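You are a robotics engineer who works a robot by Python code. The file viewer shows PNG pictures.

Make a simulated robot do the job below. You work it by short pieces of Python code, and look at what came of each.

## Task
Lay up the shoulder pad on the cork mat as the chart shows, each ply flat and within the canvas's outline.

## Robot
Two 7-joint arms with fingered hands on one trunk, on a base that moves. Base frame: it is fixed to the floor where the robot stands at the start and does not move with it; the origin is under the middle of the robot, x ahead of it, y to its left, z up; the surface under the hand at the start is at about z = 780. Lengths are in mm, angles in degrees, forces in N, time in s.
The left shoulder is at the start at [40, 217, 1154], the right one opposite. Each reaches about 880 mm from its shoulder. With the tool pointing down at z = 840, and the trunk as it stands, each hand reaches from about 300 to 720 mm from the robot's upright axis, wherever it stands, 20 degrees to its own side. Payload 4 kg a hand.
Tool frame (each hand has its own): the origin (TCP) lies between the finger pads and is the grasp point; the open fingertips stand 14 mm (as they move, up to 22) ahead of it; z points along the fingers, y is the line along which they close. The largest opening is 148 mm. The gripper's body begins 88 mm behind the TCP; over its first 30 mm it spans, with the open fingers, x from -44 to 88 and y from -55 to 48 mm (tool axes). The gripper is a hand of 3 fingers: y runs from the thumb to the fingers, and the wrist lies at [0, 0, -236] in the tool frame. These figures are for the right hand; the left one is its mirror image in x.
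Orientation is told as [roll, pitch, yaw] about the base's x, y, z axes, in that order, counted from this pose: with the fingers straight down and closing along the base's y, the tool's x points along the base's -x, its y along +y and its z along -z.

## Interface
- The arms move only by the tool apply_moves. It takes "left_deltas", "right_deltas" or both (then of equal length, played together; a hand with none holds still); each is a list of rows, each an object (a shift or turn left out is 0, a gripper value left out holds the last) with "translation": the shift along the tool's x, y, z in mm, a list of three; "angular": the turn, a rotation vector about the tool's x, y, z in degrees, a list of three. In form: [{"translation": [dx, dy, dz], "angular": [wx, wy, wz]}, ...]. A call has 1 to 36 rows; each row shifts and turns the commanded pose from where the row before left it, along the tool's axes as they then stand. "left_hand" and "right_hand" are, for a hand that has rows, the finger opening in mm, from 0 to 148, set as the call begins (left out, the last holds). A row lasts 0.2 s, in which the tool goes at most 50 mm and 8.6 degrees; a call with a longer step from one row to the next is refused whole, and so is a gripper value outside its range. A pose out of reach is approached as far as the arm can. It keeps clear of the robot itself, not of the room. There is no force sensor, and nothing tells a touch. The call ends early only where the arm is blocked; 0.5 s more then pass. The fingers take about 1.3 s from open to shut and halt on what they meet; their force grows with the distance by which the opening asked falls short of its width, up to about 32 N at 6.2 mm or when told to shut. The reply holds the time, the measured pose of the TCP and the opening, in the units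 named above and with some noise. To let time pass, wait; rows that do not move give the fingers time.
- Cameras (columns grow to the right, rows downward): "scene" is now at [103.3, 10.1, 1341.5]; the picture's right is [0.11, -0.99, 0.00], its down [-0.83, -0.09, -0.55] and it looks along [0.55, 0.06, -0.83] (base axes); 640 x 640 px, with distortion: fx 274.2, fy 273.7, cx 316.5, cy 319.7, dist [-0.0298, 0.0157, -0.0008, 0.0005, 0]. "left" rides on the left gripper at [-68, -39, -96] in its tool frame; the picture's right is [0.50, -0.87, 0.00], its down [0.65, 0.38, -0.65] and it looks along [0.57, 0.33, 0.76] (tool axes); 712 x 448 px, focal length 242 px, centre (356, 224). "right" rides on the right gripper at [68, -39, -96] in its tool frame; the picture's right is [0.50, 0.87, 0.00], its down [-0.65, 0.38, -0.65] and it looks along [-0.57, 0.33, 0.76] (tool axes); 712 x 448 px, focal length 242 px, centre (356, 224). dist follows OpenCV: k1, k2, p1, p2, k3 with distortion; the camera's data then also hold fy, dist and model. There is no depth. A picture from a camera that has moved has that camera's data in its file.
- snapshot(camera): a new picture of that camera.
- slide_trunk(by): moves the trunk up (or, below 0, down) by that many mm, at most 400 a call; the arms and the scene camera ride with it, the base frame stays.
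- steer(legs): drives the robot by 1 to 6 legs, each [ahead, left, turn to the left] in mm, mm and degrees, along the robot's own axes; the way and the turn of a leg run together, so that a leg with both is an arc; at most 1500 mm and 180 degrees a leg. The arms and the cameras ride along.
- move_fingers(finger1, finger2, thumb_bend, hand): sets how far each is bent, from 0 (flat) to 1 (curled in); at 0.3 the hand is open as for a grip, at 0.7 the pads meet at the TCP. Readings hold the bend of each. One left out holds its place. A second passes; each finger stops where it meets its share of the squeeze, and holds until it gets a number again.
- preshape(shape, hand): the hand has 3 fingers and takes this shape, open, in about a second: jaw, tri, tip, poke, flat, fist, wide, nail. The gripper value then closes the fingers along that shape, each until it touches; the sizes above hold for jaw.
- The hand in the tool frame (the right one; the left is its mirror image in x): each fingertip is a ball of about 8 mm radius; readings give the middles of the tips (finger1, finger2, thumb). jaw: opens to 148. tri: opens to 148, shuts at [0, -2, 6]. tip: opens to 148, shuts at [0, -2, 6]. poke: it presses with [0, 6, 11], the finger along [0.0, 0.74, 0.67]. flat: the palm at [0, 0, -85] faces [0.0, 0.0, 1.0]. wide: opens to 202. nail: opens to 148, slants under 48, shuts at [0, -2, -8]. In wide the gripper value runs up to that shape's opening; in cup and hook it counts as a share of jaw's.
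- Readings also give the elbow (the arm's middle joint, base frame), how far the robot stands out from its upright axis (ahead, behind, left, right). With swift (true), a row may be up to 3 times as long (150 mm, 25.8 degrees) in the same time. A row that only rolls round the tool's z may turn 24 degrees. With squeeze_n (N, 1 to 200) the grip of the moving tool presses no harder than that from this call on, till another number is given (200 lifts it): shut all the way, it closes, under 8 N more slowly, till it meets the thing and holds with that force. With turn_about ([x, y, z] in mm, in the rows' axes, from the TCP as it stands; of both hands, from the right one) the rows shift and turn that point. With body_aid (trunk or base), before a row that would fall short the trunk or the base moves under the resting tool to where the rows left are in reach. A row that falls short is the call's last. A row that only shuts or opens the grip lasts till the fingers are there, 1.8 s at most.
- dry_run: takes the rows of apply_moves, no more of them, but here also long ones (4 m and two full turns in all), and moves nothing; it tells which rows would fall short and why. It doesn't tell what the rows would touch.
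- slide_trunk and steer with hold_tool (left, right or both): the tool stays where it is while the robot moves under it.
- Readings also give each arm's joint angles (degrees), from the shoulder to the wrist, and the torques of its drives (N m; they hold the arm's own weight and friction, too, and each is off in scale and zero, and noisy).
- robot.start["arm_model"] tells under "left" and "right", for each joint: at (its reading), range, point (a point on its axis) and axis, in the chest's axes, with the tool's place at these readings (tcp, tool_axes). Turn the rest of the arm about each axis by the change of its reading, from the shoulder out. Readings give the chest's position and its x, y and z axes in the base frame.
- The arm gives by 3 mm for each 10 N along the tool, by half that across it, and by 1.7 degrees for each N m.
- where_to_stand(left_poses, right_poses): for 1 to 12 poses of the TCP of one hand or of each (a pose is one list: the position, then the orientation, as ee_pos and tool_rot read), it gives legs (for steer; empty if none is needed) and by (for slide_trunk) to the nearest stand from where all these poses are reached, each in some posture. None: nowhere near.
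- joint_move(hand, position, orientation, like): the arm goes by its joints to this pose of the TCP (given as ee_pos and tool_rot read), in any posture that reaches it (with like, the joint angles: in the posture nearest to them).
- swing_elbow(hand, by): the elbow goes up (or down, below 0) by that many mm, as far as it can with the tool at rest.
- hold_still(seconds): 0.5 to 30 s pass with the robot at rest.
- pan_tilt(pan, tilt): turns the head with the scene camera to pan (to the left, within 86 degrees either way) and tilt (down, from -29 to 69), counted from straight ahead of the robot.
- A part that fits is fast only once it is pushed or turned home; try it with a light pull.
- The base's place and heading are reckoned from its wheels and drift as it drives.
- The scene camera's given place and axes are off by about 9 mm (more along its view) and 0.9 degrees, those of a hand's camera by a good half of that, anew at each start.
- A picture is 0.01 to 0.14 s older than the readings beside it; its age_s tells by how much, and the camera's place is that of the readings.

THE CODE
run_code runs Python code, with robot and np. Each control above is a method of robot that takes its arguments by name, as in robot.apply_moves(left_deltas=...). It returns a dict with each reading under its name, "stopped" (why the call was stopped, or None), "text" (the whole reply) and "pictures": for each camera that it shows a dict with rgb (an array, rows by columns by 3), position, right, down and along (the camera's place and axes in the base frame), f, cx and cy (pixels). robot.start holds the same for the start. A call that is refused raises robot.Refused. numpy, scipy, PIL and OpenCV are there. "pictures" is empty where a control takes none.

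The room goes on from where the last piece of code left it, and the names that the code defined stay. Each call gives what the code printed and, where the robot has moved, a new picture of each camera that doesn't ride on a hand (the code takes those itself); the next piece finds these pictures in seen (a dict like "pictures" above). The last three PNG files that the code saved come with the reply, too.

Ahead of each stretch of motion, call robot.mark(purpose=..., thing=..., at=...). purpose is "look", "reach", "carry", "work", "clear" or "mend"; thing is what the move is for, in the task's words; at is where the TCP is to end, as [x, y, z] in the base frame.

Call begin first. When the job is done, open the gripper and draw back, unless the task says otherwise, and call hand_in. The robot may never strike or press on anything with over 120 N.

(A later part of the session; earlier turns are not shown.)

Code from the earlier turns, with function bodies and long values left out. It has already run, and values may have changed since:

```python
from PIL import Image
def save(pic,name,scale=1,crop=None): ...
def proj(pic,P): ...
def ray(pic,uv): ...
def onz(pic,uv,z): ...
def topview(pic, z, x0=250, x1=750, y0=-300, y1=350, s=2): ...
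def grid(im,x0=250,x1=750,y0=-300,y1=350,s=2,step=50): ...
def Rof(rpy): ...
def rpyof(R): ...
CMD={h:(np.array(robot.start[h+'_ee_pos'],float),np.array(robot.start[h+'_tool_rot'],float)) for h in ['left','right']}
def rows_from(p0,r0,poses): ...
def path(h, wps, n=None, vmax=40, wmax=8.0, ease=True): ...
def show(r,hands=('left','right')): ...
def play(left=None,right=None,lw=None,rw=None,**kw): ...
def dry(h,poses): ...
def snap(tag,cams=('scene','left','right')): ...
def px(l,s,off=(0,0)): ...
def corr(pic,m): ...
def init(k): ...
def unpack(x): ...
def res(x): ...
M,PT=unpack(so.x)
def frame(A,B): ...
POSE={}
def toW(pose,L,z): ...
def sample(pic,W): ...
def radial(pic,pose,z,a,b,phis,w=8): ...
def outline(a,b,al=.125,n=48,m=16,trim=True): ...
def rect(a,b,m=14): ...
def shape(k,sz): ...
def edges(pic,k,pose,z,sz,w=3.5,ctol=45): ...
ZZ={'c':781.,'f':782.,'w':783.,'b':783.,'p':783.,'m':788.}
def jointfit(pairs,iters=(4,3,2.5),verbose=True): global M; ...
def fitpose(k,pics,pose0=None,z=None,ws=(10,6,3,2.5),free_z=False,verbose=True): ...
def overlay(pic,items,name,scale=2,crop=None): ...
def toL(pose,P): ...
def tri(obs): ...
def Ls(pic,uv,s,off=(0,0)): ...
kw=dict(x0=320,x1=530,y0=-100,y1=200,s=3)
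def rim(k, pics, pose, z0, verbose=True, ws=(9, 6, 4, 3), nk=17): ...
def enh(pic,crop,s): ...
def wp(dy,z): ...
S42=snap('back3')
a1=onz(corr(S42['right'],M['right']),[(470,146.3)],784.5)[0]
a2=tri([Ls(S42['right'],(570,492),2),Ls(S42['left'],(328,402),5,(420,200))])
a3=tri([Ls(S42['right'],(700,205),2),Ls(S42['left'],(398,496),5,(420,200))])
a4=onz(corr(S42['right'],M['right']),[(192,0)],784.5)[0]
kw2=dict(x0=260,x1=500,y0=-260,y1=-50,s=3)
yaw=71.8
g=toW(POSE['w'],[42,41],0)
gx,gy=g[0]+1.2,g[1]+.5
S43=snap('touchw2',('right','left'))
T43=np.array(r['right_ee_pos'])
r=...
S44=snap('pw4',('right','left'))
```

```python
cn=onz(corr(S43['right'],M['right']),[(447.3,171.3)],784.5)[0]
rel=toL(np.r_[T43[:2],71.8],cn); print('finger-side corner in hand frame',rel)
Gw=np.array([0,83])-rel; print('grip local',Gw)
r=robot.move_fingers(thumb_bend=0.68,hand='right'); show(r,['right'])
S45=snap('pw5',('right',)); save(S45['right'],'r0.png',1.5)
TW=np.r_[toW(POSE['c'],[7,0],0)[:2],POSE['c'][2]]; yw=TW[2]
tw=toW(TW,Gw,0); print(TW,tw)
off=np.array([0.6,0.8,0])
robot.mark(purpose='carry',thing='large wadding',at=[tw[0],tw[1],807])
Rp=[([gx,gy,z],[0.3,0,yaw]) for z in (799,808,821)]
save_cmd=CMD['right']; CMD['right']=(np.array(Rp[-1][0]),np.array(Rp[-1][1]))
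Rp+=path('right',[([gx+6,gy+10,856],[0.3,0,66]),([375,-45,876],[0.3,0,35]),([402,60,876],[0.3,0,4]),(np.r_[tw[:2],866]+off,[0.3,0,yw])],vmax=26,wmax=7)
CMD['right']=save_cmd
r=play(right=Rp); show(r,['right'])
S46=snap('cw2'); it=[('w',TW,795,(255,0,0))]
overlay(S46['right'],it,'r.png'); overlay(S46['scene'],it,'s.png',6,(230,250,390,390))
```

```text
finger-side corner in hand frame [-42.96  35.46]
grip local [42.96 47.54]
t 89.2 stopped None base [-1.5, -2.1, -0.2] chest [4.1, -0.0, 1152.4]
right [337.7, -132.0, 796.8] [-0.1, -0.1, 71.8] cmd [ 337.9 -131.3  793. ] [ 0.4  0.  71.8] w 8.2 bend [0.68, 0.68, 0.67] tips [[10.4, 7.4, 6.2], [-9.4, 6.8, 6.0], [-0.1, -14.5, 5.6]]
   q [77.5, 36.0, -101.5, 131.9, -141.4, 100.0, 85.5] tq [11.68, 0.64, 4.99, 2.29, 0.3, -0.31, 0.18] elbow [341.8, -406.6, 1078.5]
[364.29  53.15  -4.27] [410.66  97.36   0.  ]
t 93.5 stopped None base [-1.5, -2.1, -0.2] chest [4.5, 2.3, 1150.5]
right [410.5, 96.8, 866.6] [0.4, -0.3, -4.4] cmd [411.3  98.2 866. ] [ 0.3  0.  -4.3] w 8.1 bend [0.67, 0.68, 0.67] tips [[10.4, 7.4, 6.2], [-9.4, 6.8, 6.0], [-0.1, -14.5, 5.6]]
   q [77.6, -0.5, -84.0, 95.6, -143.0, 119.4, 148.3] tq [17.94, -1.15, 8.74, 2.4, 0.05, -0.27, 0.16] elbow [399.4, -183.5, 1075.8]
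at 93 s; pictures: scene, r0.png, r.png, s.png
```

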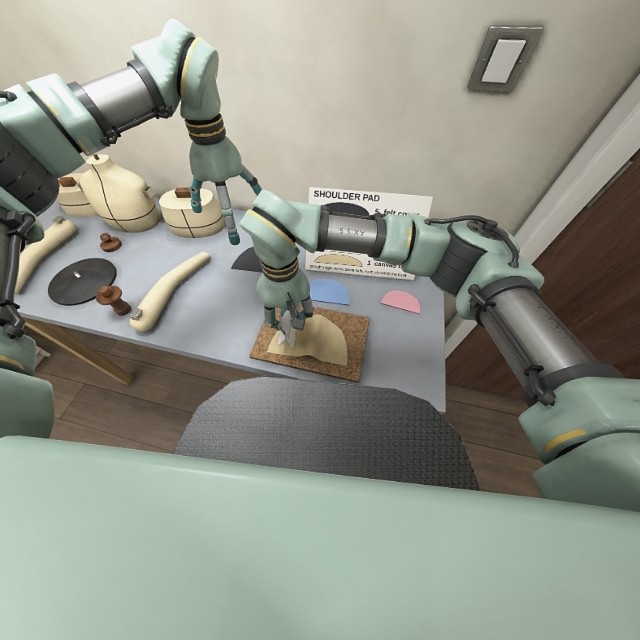

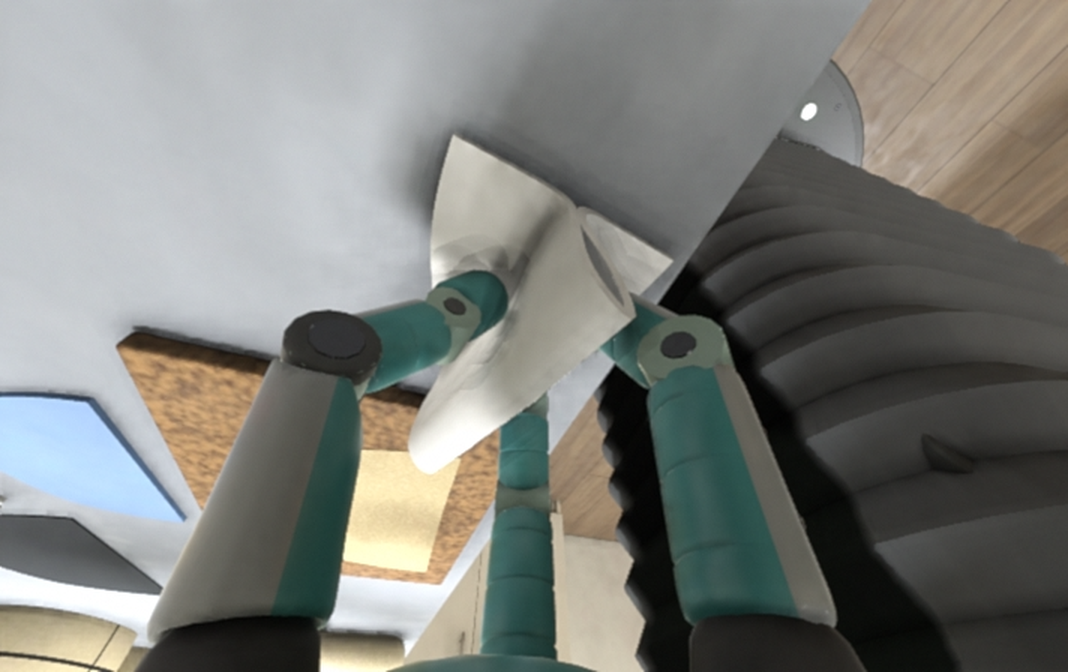

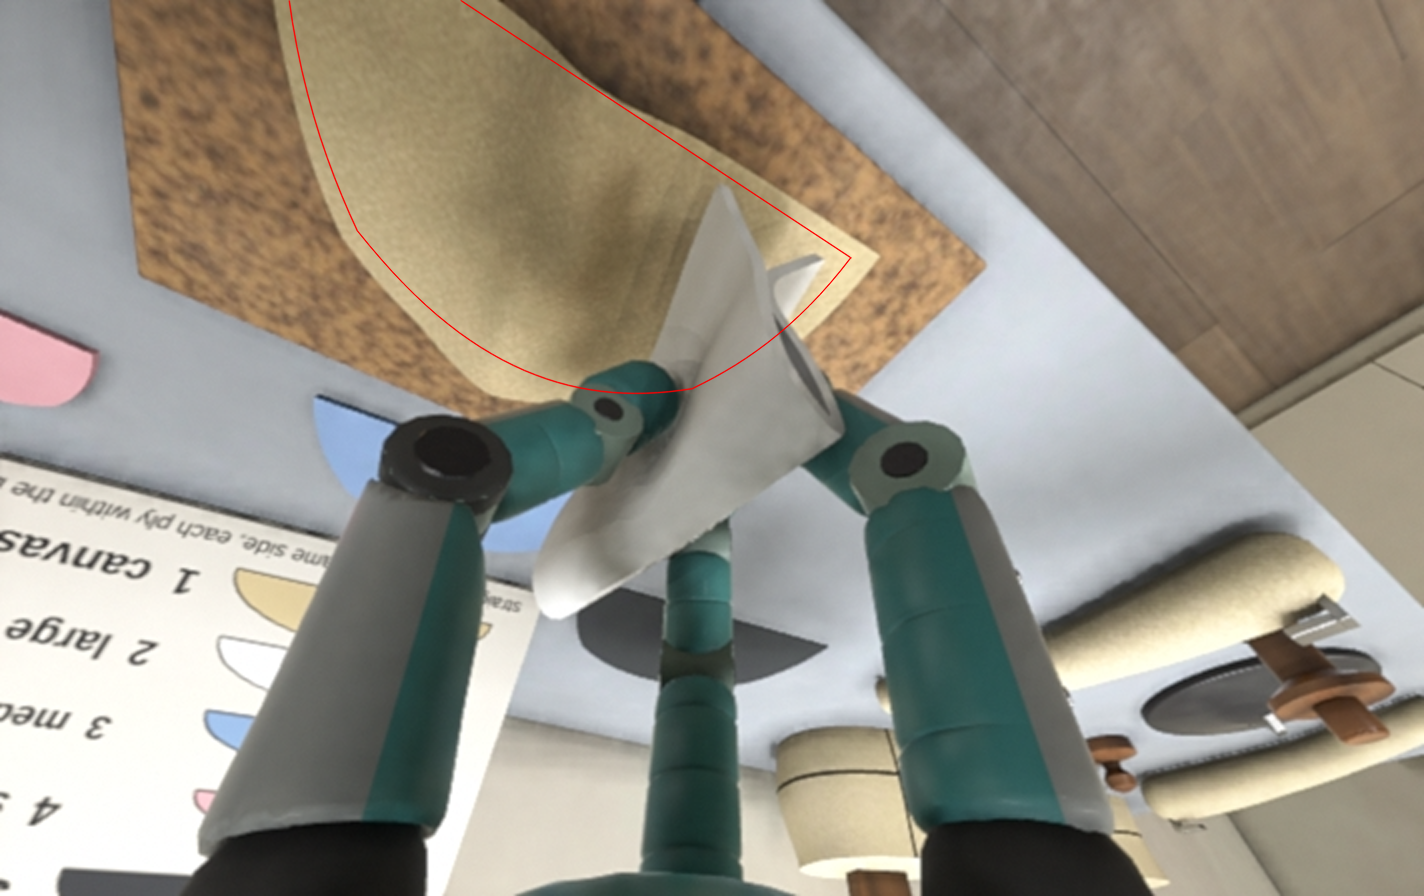

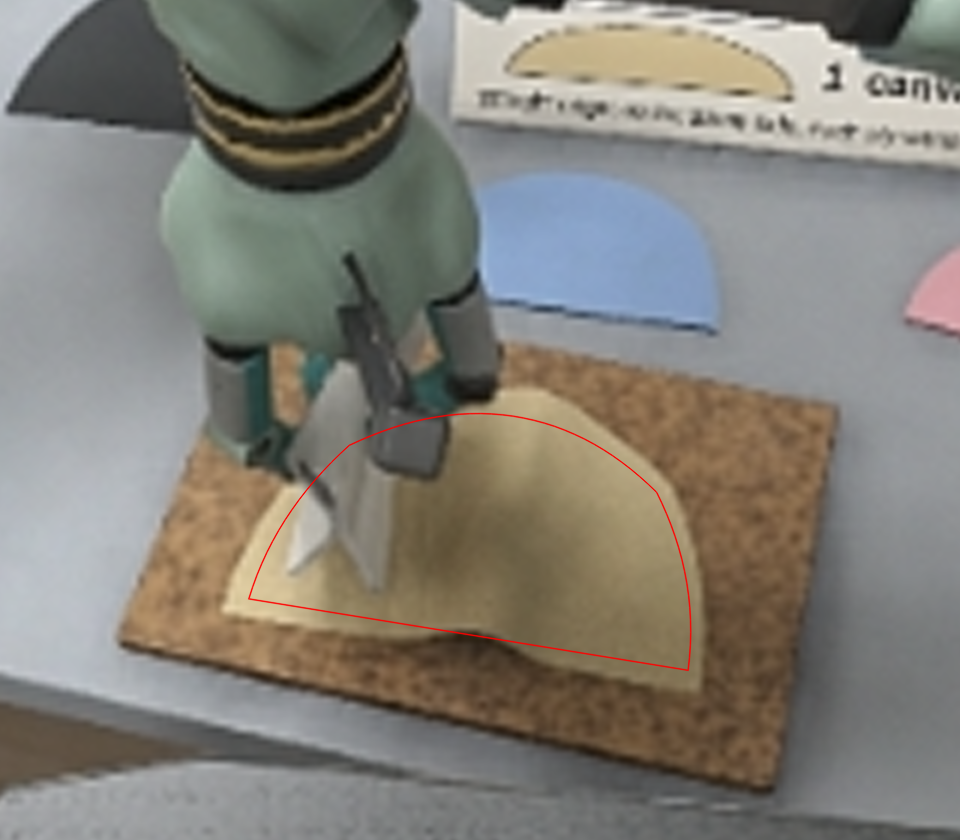

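```python
def wp(dy,z,dx=0,roll=0.3): return (np.r_[toW(TW,Gw+[dx,dy],0)[:2],z]+off,[roll,0,yw])
r=play(right=[wp(0,z) for z in (857,846,838,831,825,819,815)]); show(r,['right'])
S47=snap('lw7'); it=[('w',TW,795,(255,0,0)),('c',POSE['c'],792,(0,0,255))]
overlay(S47['right'],it,'r.png'); overlay(S47['left'],it,'l.png',5,(330,170,530,330)); overlay(S47['scene'],it,'s.png',6,(230,250,390,390))
```

```text
t 95.2 stopped None base [-1.5, -2.1, -0.2] chest [4.5, 2.2, 1150.5]
right [411.3, 97.6, 815.3] [0.4, -0.3, -4.3] cmd [411.3  98.2 815. ] [ 0.3  0.  -4.3] w 8.1 bend [0.67, 0.68, 0.67] tips [[10.4, 7.4, 6.2], [-9.4, 6.8, 6.0], [-0.1, -14.5, 5.6]]
   q [72.4, -0.4, -86.8, 93.4, -146.1, 115.0, 148.7] tq [17.42, -1.58, 8.37, 2.49, -0.01, -0.24, 0.16] elbow [386.3, -184.4, 1040.8]
at 95 s; pictures: scene, r.png, l.png, s.png
```

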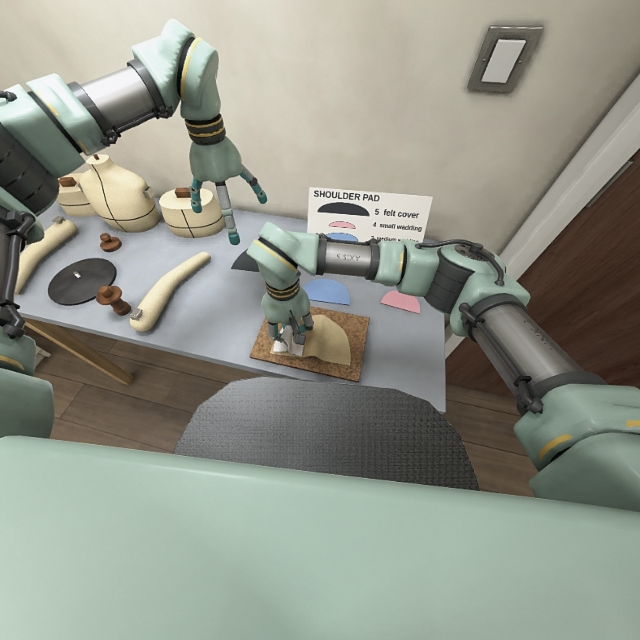

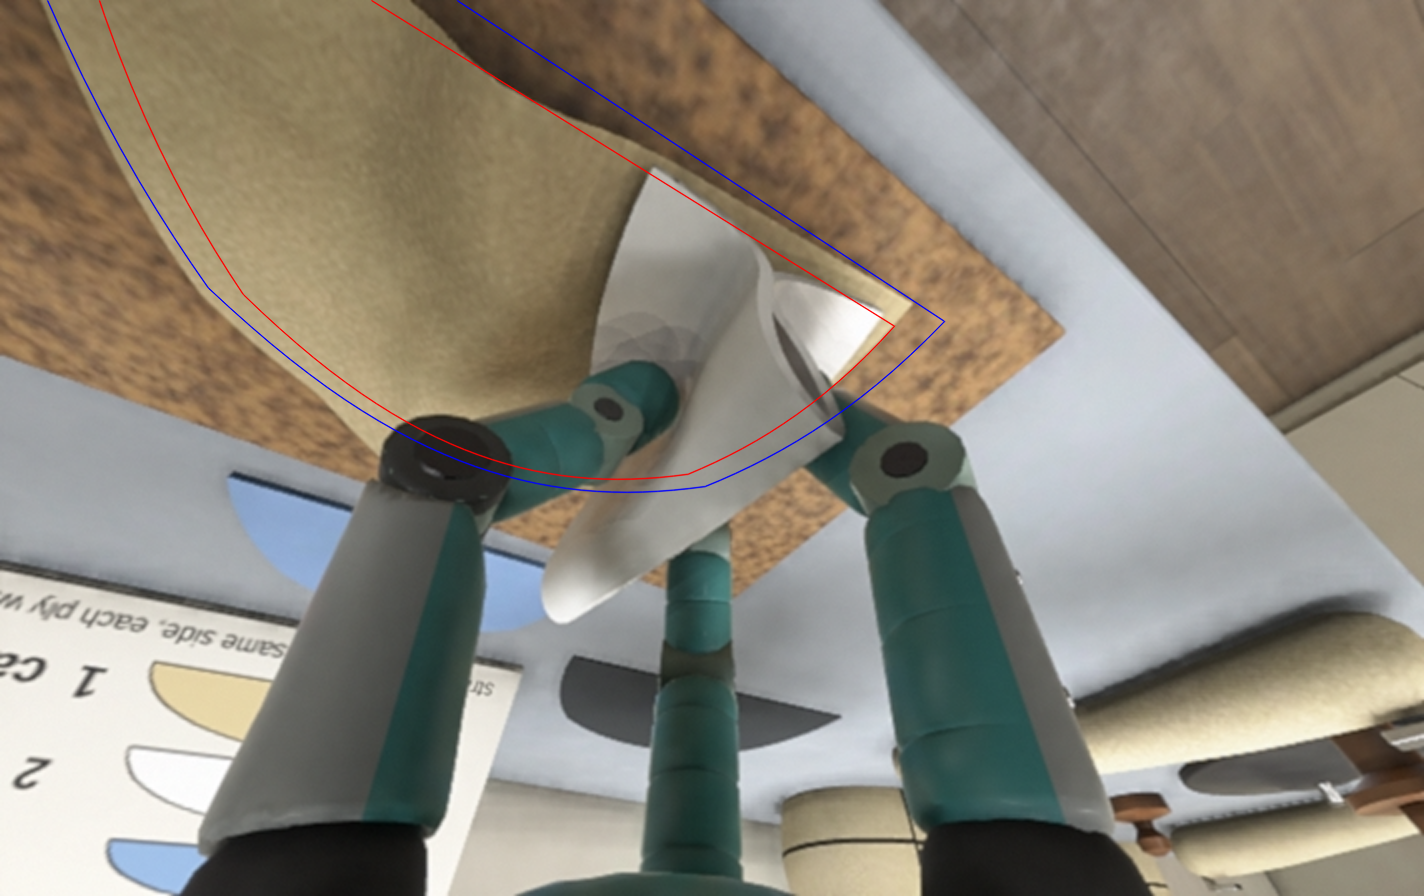

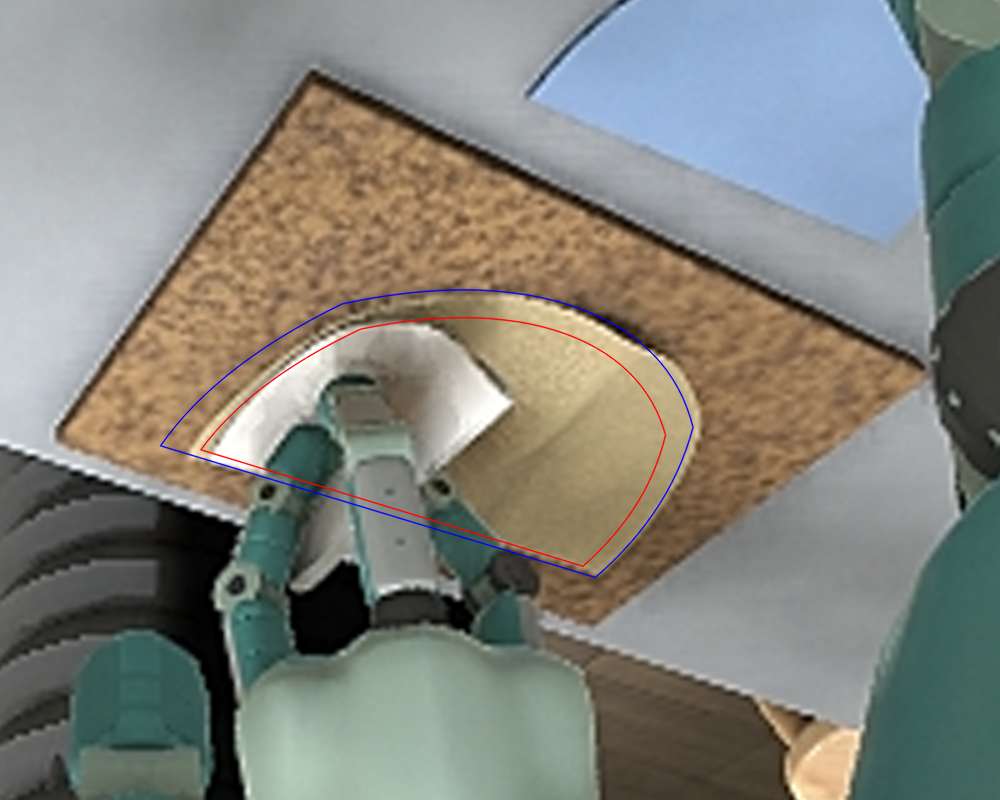

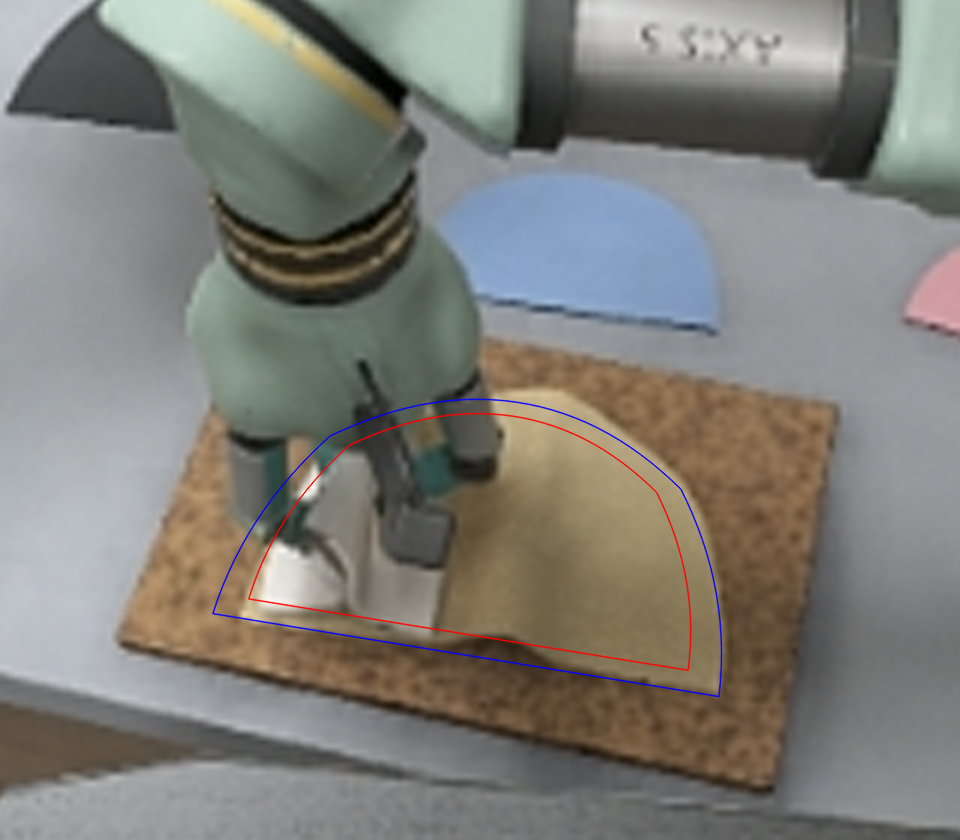

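```python
qr=corr(S47['right'],M['right'])
cc=onz(qr,[(455.8,150)],791.5)[0]; wc=tri([Ls(S47['right'],(881,314),2),Ls(S47['left'],(214,447),5,(330,170)),Ls(S47['scene'],(254,607),6,(230,250))])
wt=tri([Ls(S47['right'],(653,167),2),Ls(S47['scene'],(436,631),6,(230,250))])
print('canvas L corner',toL(POSE['c'],cc),'white L corner',toL(POSE['c'],wc),wc[2],'white R corner',toL(POSE['c'],wt),wt[2])
for S in (S46,S47):
    qs=corr(S['scene'],M['scene'])
    print(fitpose('c',[S['left'],S['right'],S['scene']],POSE['c'],z=792,ws=(10,8,5,3,2.5)))
ims=[grid(topview(corr(S47[c],M[c]),792,**kw),**kw) for c in ('right','left')]
Image.fromarray(np.vstack(ims)).save('t.png')
```

```text
canvas L corner [ 0.2  84.25] white L corner [ 6.49 79.3 ] 792.1947468152664 white R corner [ 6.39 12.08] 793.4877690482034
c pose [359.27  58.16  -4.71] z 792 n [49, 18, 44] mad px 0.84 p90 2.12
[359.27  58.16  -4.71]
c pose [358.91  50.77  -3.87] z 792 n [45, 19, 34] mad px 0.72 p90 1.86
[358.91  50.77  -3.87]
at 95 s; pictures: t.png
```

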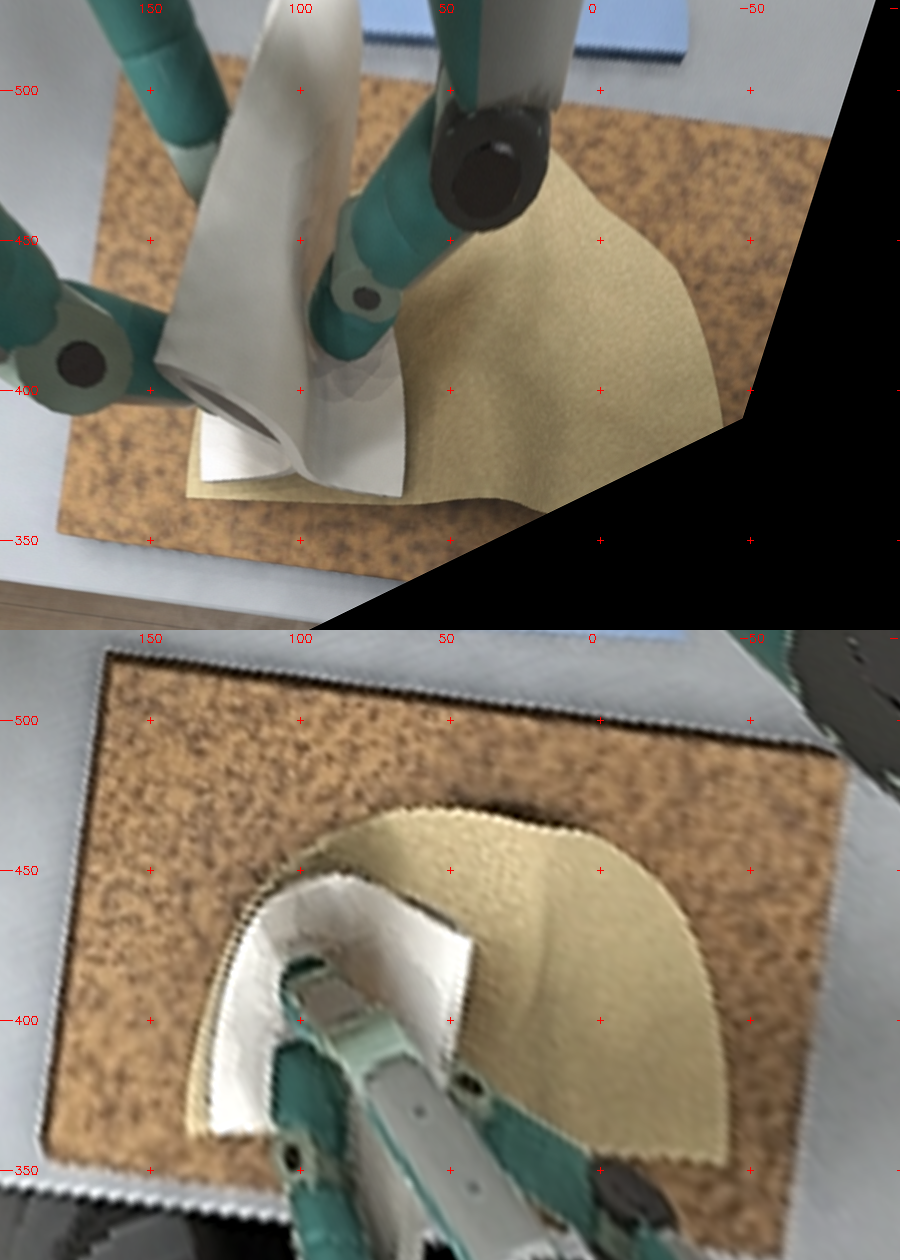

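```python
robot.mark(purpose='mend',thing='large wadding',at=[410,85,807])
r=play(right=[wp(0,822),wp(0,832),wp(-1,841),wp(-7,846),wp(-12,846)]); show(r,['right'])
S48=snap('lw8'); qr=corr(S48['right'],M['right'])
pcx=fitpose('c',[S48['left'],S48['right'],S48['scene']],POSE['c'],z=792,ws=(10,8,5,3,2.5))
ims=[grid(topview(corr(S48[c],M[c]),792,**kw),**kw) for c in ('right','left')]
Image.fromarray(np.vstack(ims)).save('t.png')
```

```text
t 96.6 stopped None base [-1.5, -2.1, -0.2] chest [4.5, 2.0, 1150.5]
right [409.7, 85.6, 846.1] [0.4, -0.1, -4.3] cmd [410.4  86.2 846. ] [ 0.3  0.  -4.3] w 8.1 bend [0.67, 0.68, 0.67] tips [[10.4, 7.4, 6.2], [-9.4, 6.8, 6.0], [-0.1, -14.5, 5.6]]
   q [75.6, 1.4, -85.1, 97.0, -144.0, 117.7, 148.8] tq [17.77, -1.46, 8.51, 2.31, 0.08, -0.27, 0.13] elbow [393.5, -195.8, 1063.0]
c pose [359.27  51.5   -3.98] z 792 n [50, 20, 39] mad px 0.67 p90 2.17
at 97 s; pictures: scene, t.png
```

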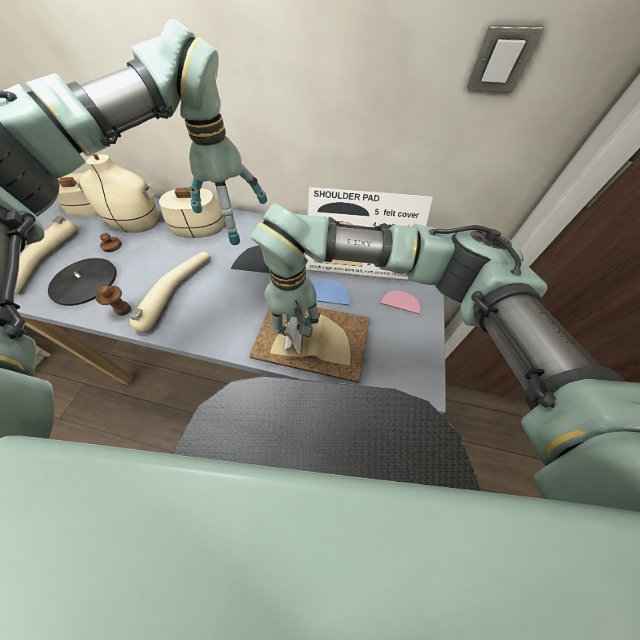

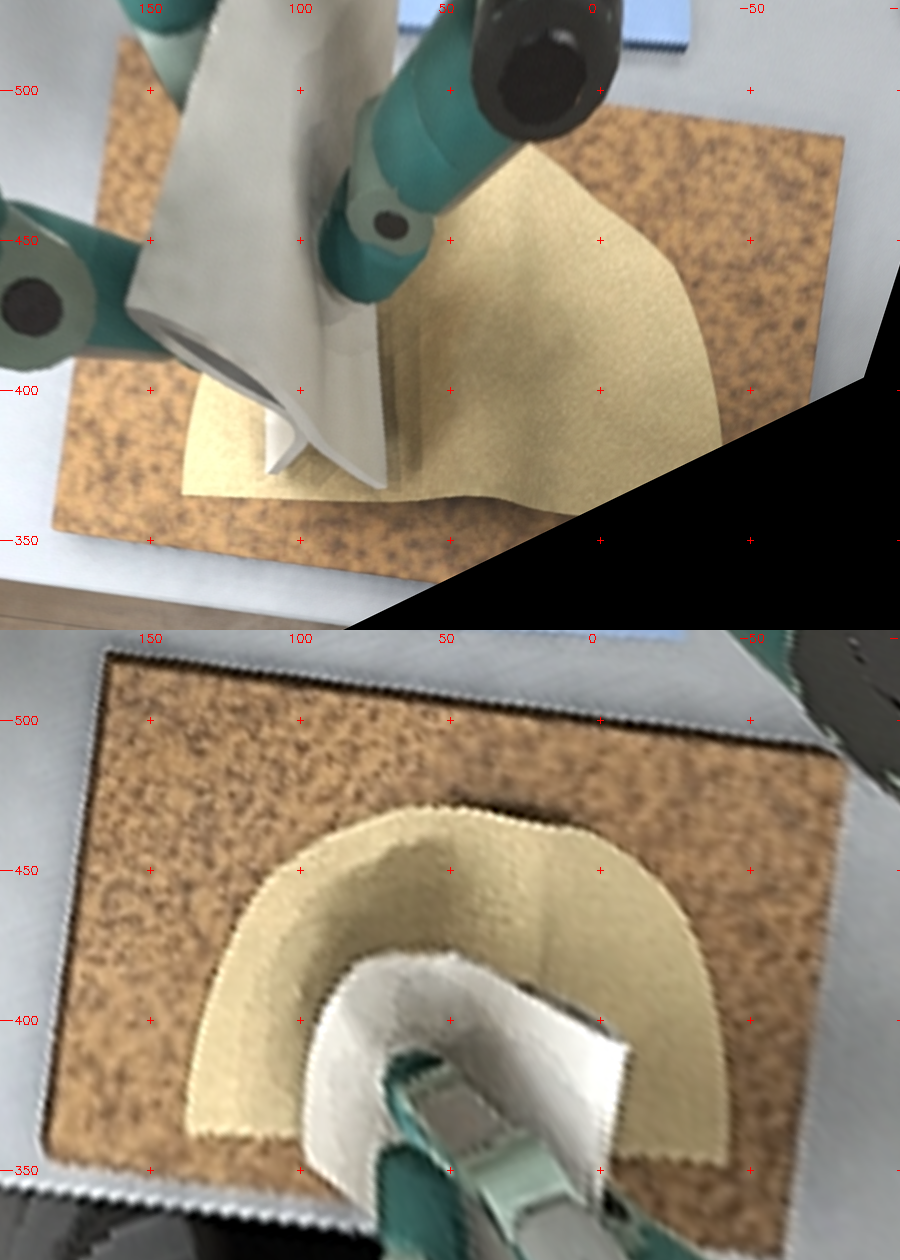

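```python
robot.mark(purpose='carry',thing='large wadding',at=[410,81,807])
r=play(right=[wp(-16,844,1.5)]+[wp(-16,z,1.5) for z in (838,831,825,819,813,808,803)]); show(r,['right'])
S49=snap('lw9')
ims=[grid(topview(corr(S49[c],M[c]),792,**kw),**kw) for c in ('right','left')]
Image.fromarray(np.vstack(ims)).save('t.png')
```

```text
t 98.6 stopped None base [-1.5, -2.1, -0.2] chest [4.6, 1.3, 1150.7]
right [411.9, 81.1, 807.7] [0.4, -0.1, -4.2] cmd [411.6  82.1 803. ] [ 0.3  0.  -4.3] w 7.6 bend [0.68, 0.68, 0.67] tips [[10.4, 7.4, 6.2], [-9.4, 6.8, 6.0], [-0.3, -13.8, 7.2]]
   q [71.6, 2.1, -87.2, 95.3, -146.4, 114.2, 148.7] tq [14.03, -1.61, 5.73, 1.53, -0.01, -0.37, 0.13] elbow [388.6, -200.7, 1036.6]
at 99 s; pictures: scene, t.png
```

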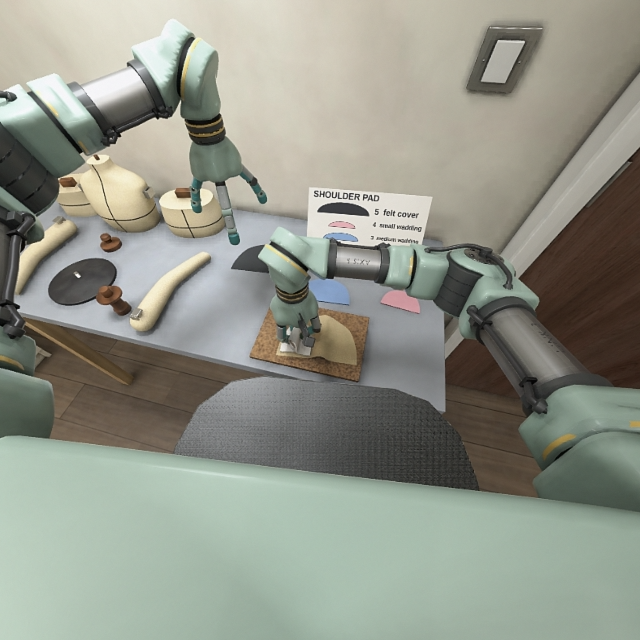

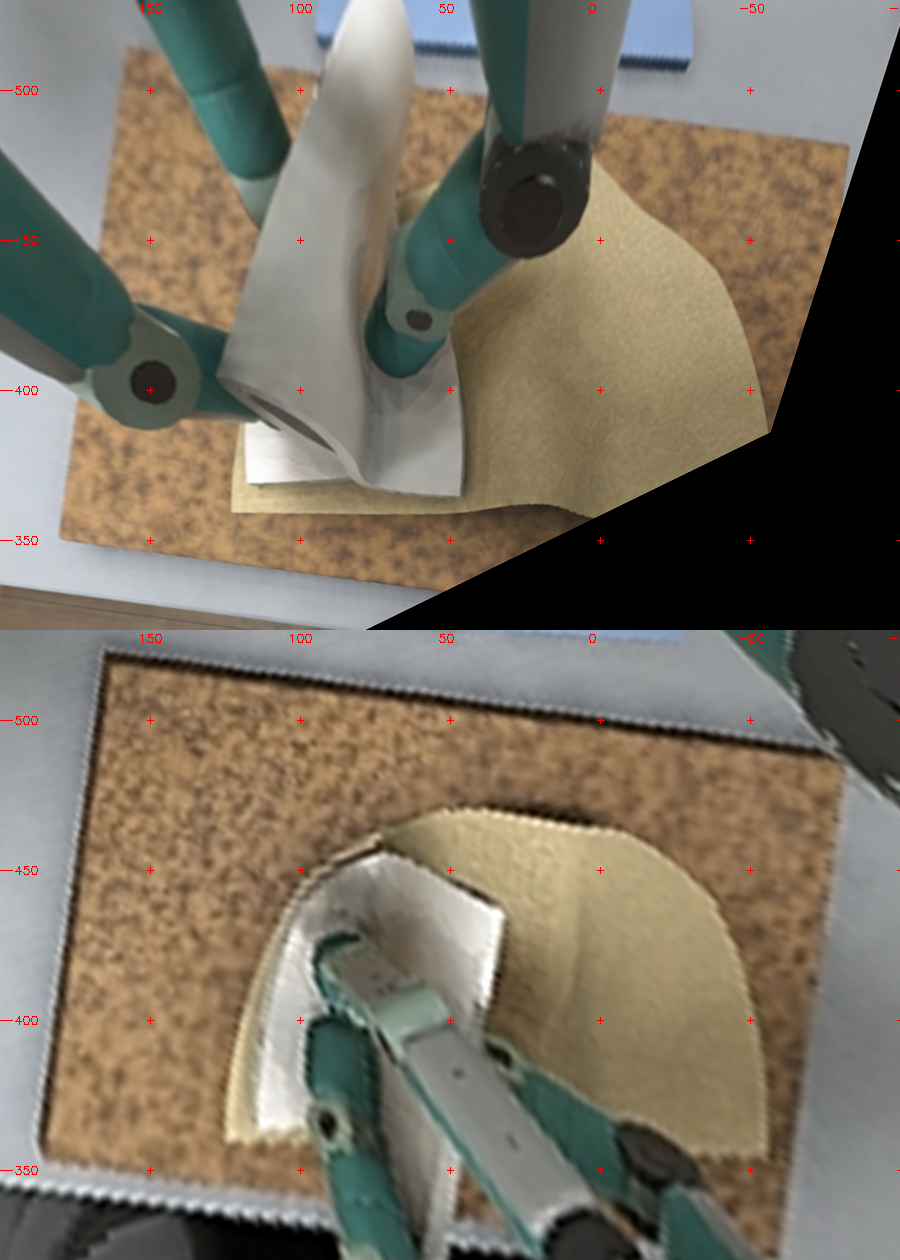

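```python
robot.mark(purpose='work',thing='large wadding',at=[412,81,807])
for b in (0.58,0.48):
    r=robot.move_fingers(thumb_bend=b,hand='right')
show(r,['right'])
S50=snap('rw1')
ims=[grid(topview(corr(S50[c],M[c]),792,**kw),**kw) for c in ('right','left')]
Image.fromarray(np.vstack(ims)).save('t.png')
```

```text
t 100.4 stopped None base [-1.5, -2.1, -0.2] chest [4.8, 1.8, 1150.6]
right [411.3, 81.5, 807.0] [0.4, -0.1, -4.2] cmd [411.6  82.1 803. ] [ 0.3  0.  -4.3] w 37.7 bend [0.68, 0.68, 0.49] tips [[9.6, 5.8, 6.1], [-10.3, 6.1, 6.1], [0.2, -45.9, 6.8]]
   q [71.5, 2.0, -87.2, 95.2, -146.4, 114.1, 148.6] tq [15.06, -0.66, 5.62, 1.71, -0.03, 0.05, 0.18] elbow [387.1, -196.7, 1037.7]
at 100 s; pictures: scene, t.png
```

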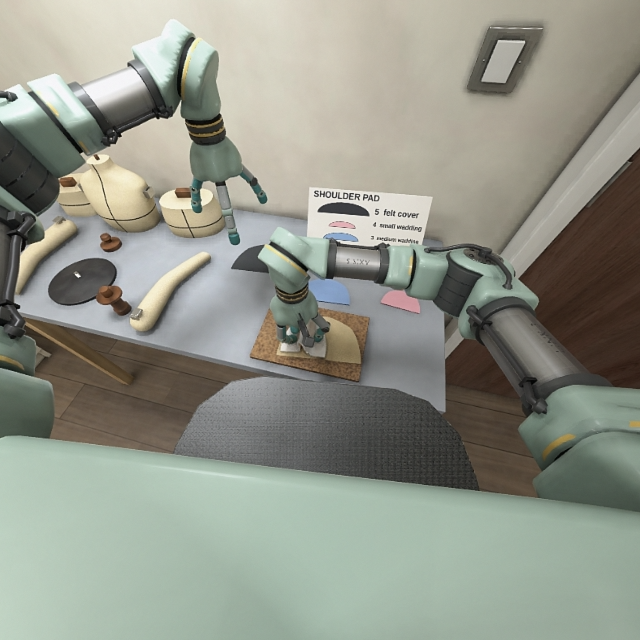

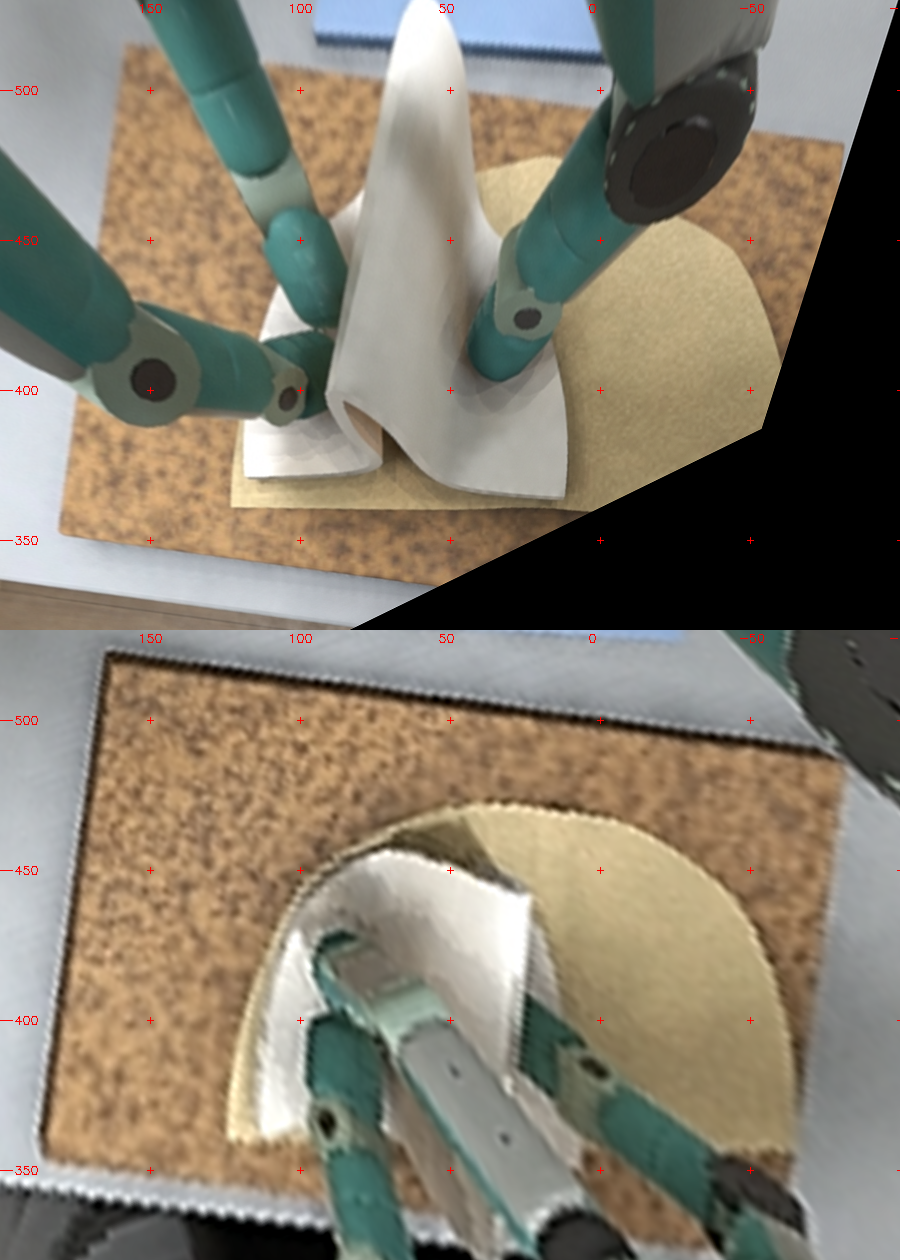

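```python
for b in (0.38,0.28):
    r=robot.move_fingers(thumb_bend=b,hand='right')
show(r,['right'])
S51=snap('rw2')
ims=[grid(topview(corr(S51[c],M[c]),792,**kw),**kw) for c in ('right','left')]
Image.fromarray(np.vstack(ims)).save('t.png'); save(S51['scene'],'s.png',6,(230,250,390,390))
```

```text
t 102.7 stopped None base [-1.5, -2.1, -0.2] chest [4.9, 1.7, 1150.6]
right [411.3, 81.2, 806.8] [0.3, -0.2, -4.1] cmd [411.6  82.1 803. ] [ 0.3  0.  -4.3] w 73.8 bend [0.68, 0.68, 0.33] tips [[9.6, 5.8, 6.1], [-10.8, 4.6, 6.2], [-0.2, -82.8, 4.6]]
   q [71.6, 2.0, -87.3, 95.1, -146.3, 114.2, 148.6] tq [14.52, -0.12, 6.13, 2.08, -0.12, -0.09, 0.23] elbow [387.1, -196.7, 1037.7]
at 103 s; pictures: scene, t.png, s.png
```

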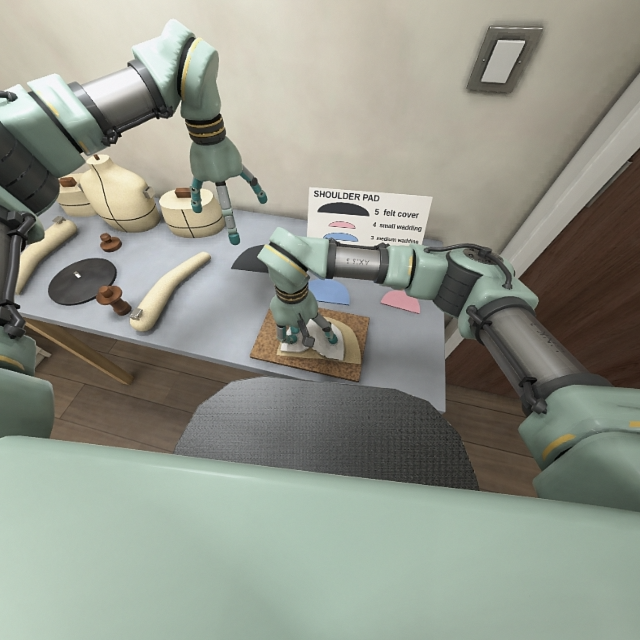

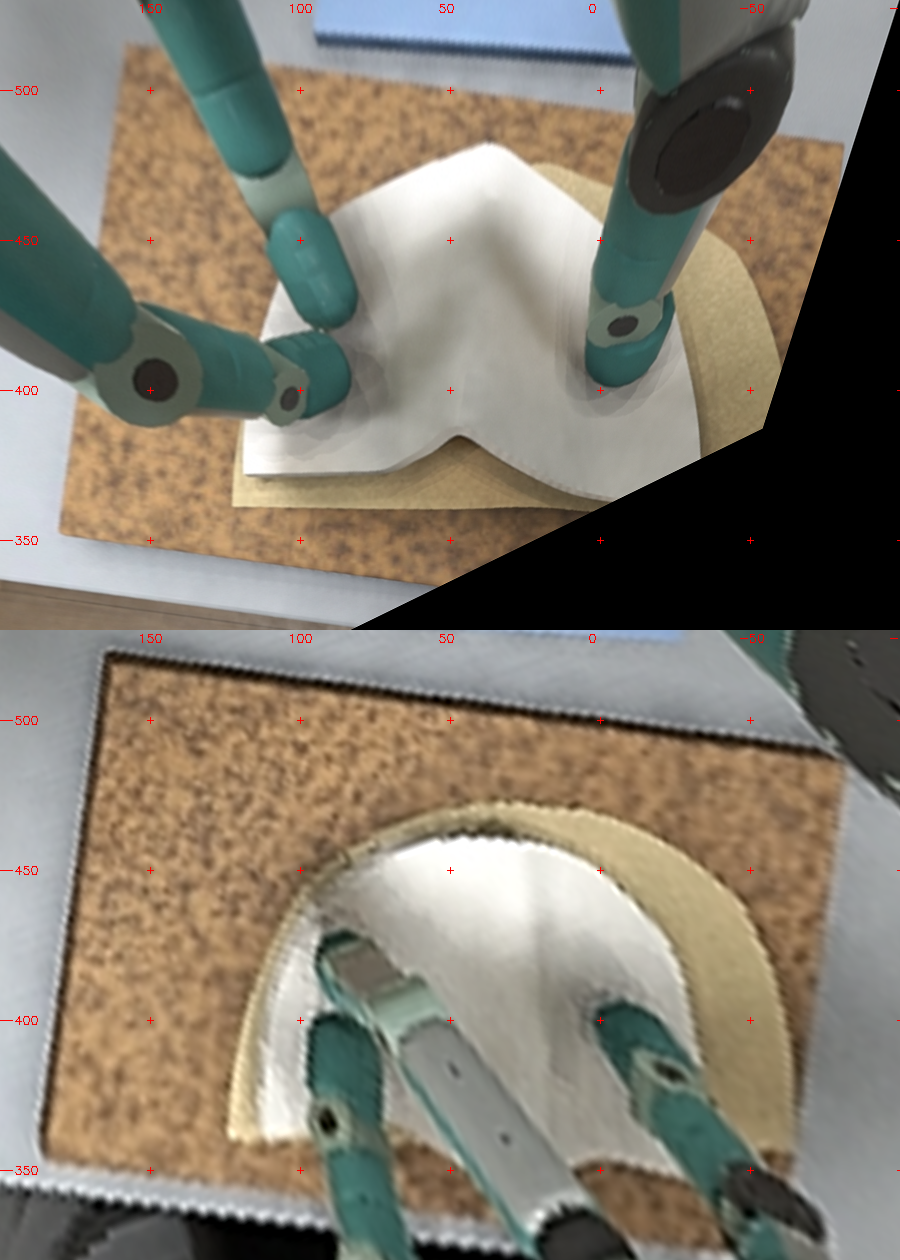

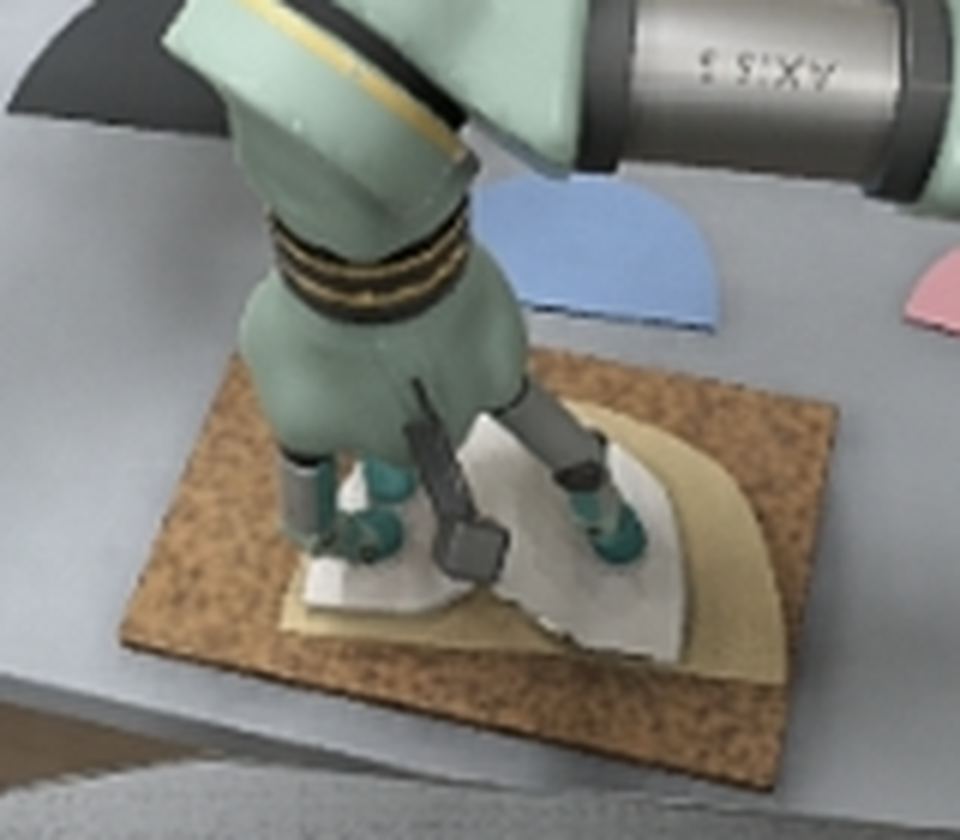

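```python
def about(p,rpy0,rpy1,c):
    c=np.array(c,float); return np.array(p)+Rof(rpy0)@c-Rof(rpy1)@c
p0,r0=CMD['right']; r0=np.array(r0)
up=[(about(p0,r0,[a,0,r0[2]],[0,6,14]),[a,0,r0[2]]) for a in (-4,-8)]
r=play(right=up)
r=robot.move_fingers(thumb_bend=0.41,hand='right')
S52=snap('rw3',('right','left','scene')); save(S52['scene'],'s0.png',6,(230,250,390,390))
r=play(right=[up[0],(p0,np.array([0.4,0,r0[2]]))])
r=robot.move_fingers(thumb_bend=0.29,hand='right'); show(r,['right'])
S53=snap('rw4')
ims=[grid(topview(corr(S53[c],M[c]),792,**kw),**kw) for c in ('right','left')]
Image.fromarray(np.vstack(ims)).save('t.png'); save(S53['scene'],'s.png',6,(230,250,390,390))
```

```text
t 106.8 stopped None base [-1.5, -2.1, -0.2] chest [4.9, 1.6, 1150.6]
right [410.5, 82.0, 806.9] [0.4, 0.0, -4.2] cmd [411.6  82.1 803. ] [ 0.4  0.  -4.3] w 75.6 bend [0.68, 0.69, 0.32] tips [[10.2, 5.1, 6.6], [-10.4, 4.1, 5.1], [0.0, -84.4, 5.0]]
   q [71.6, 2.1, -87.2, 95.0, -146.0, 113.9, 148.5] tq [14.74, -0.21, 6.4, 2.16, -0.11, -0.17, 0.22] elbow [387.9, -201.9, 1038.3]
at 107 s; pictures: scene, s0.png, t.png, s.png
```

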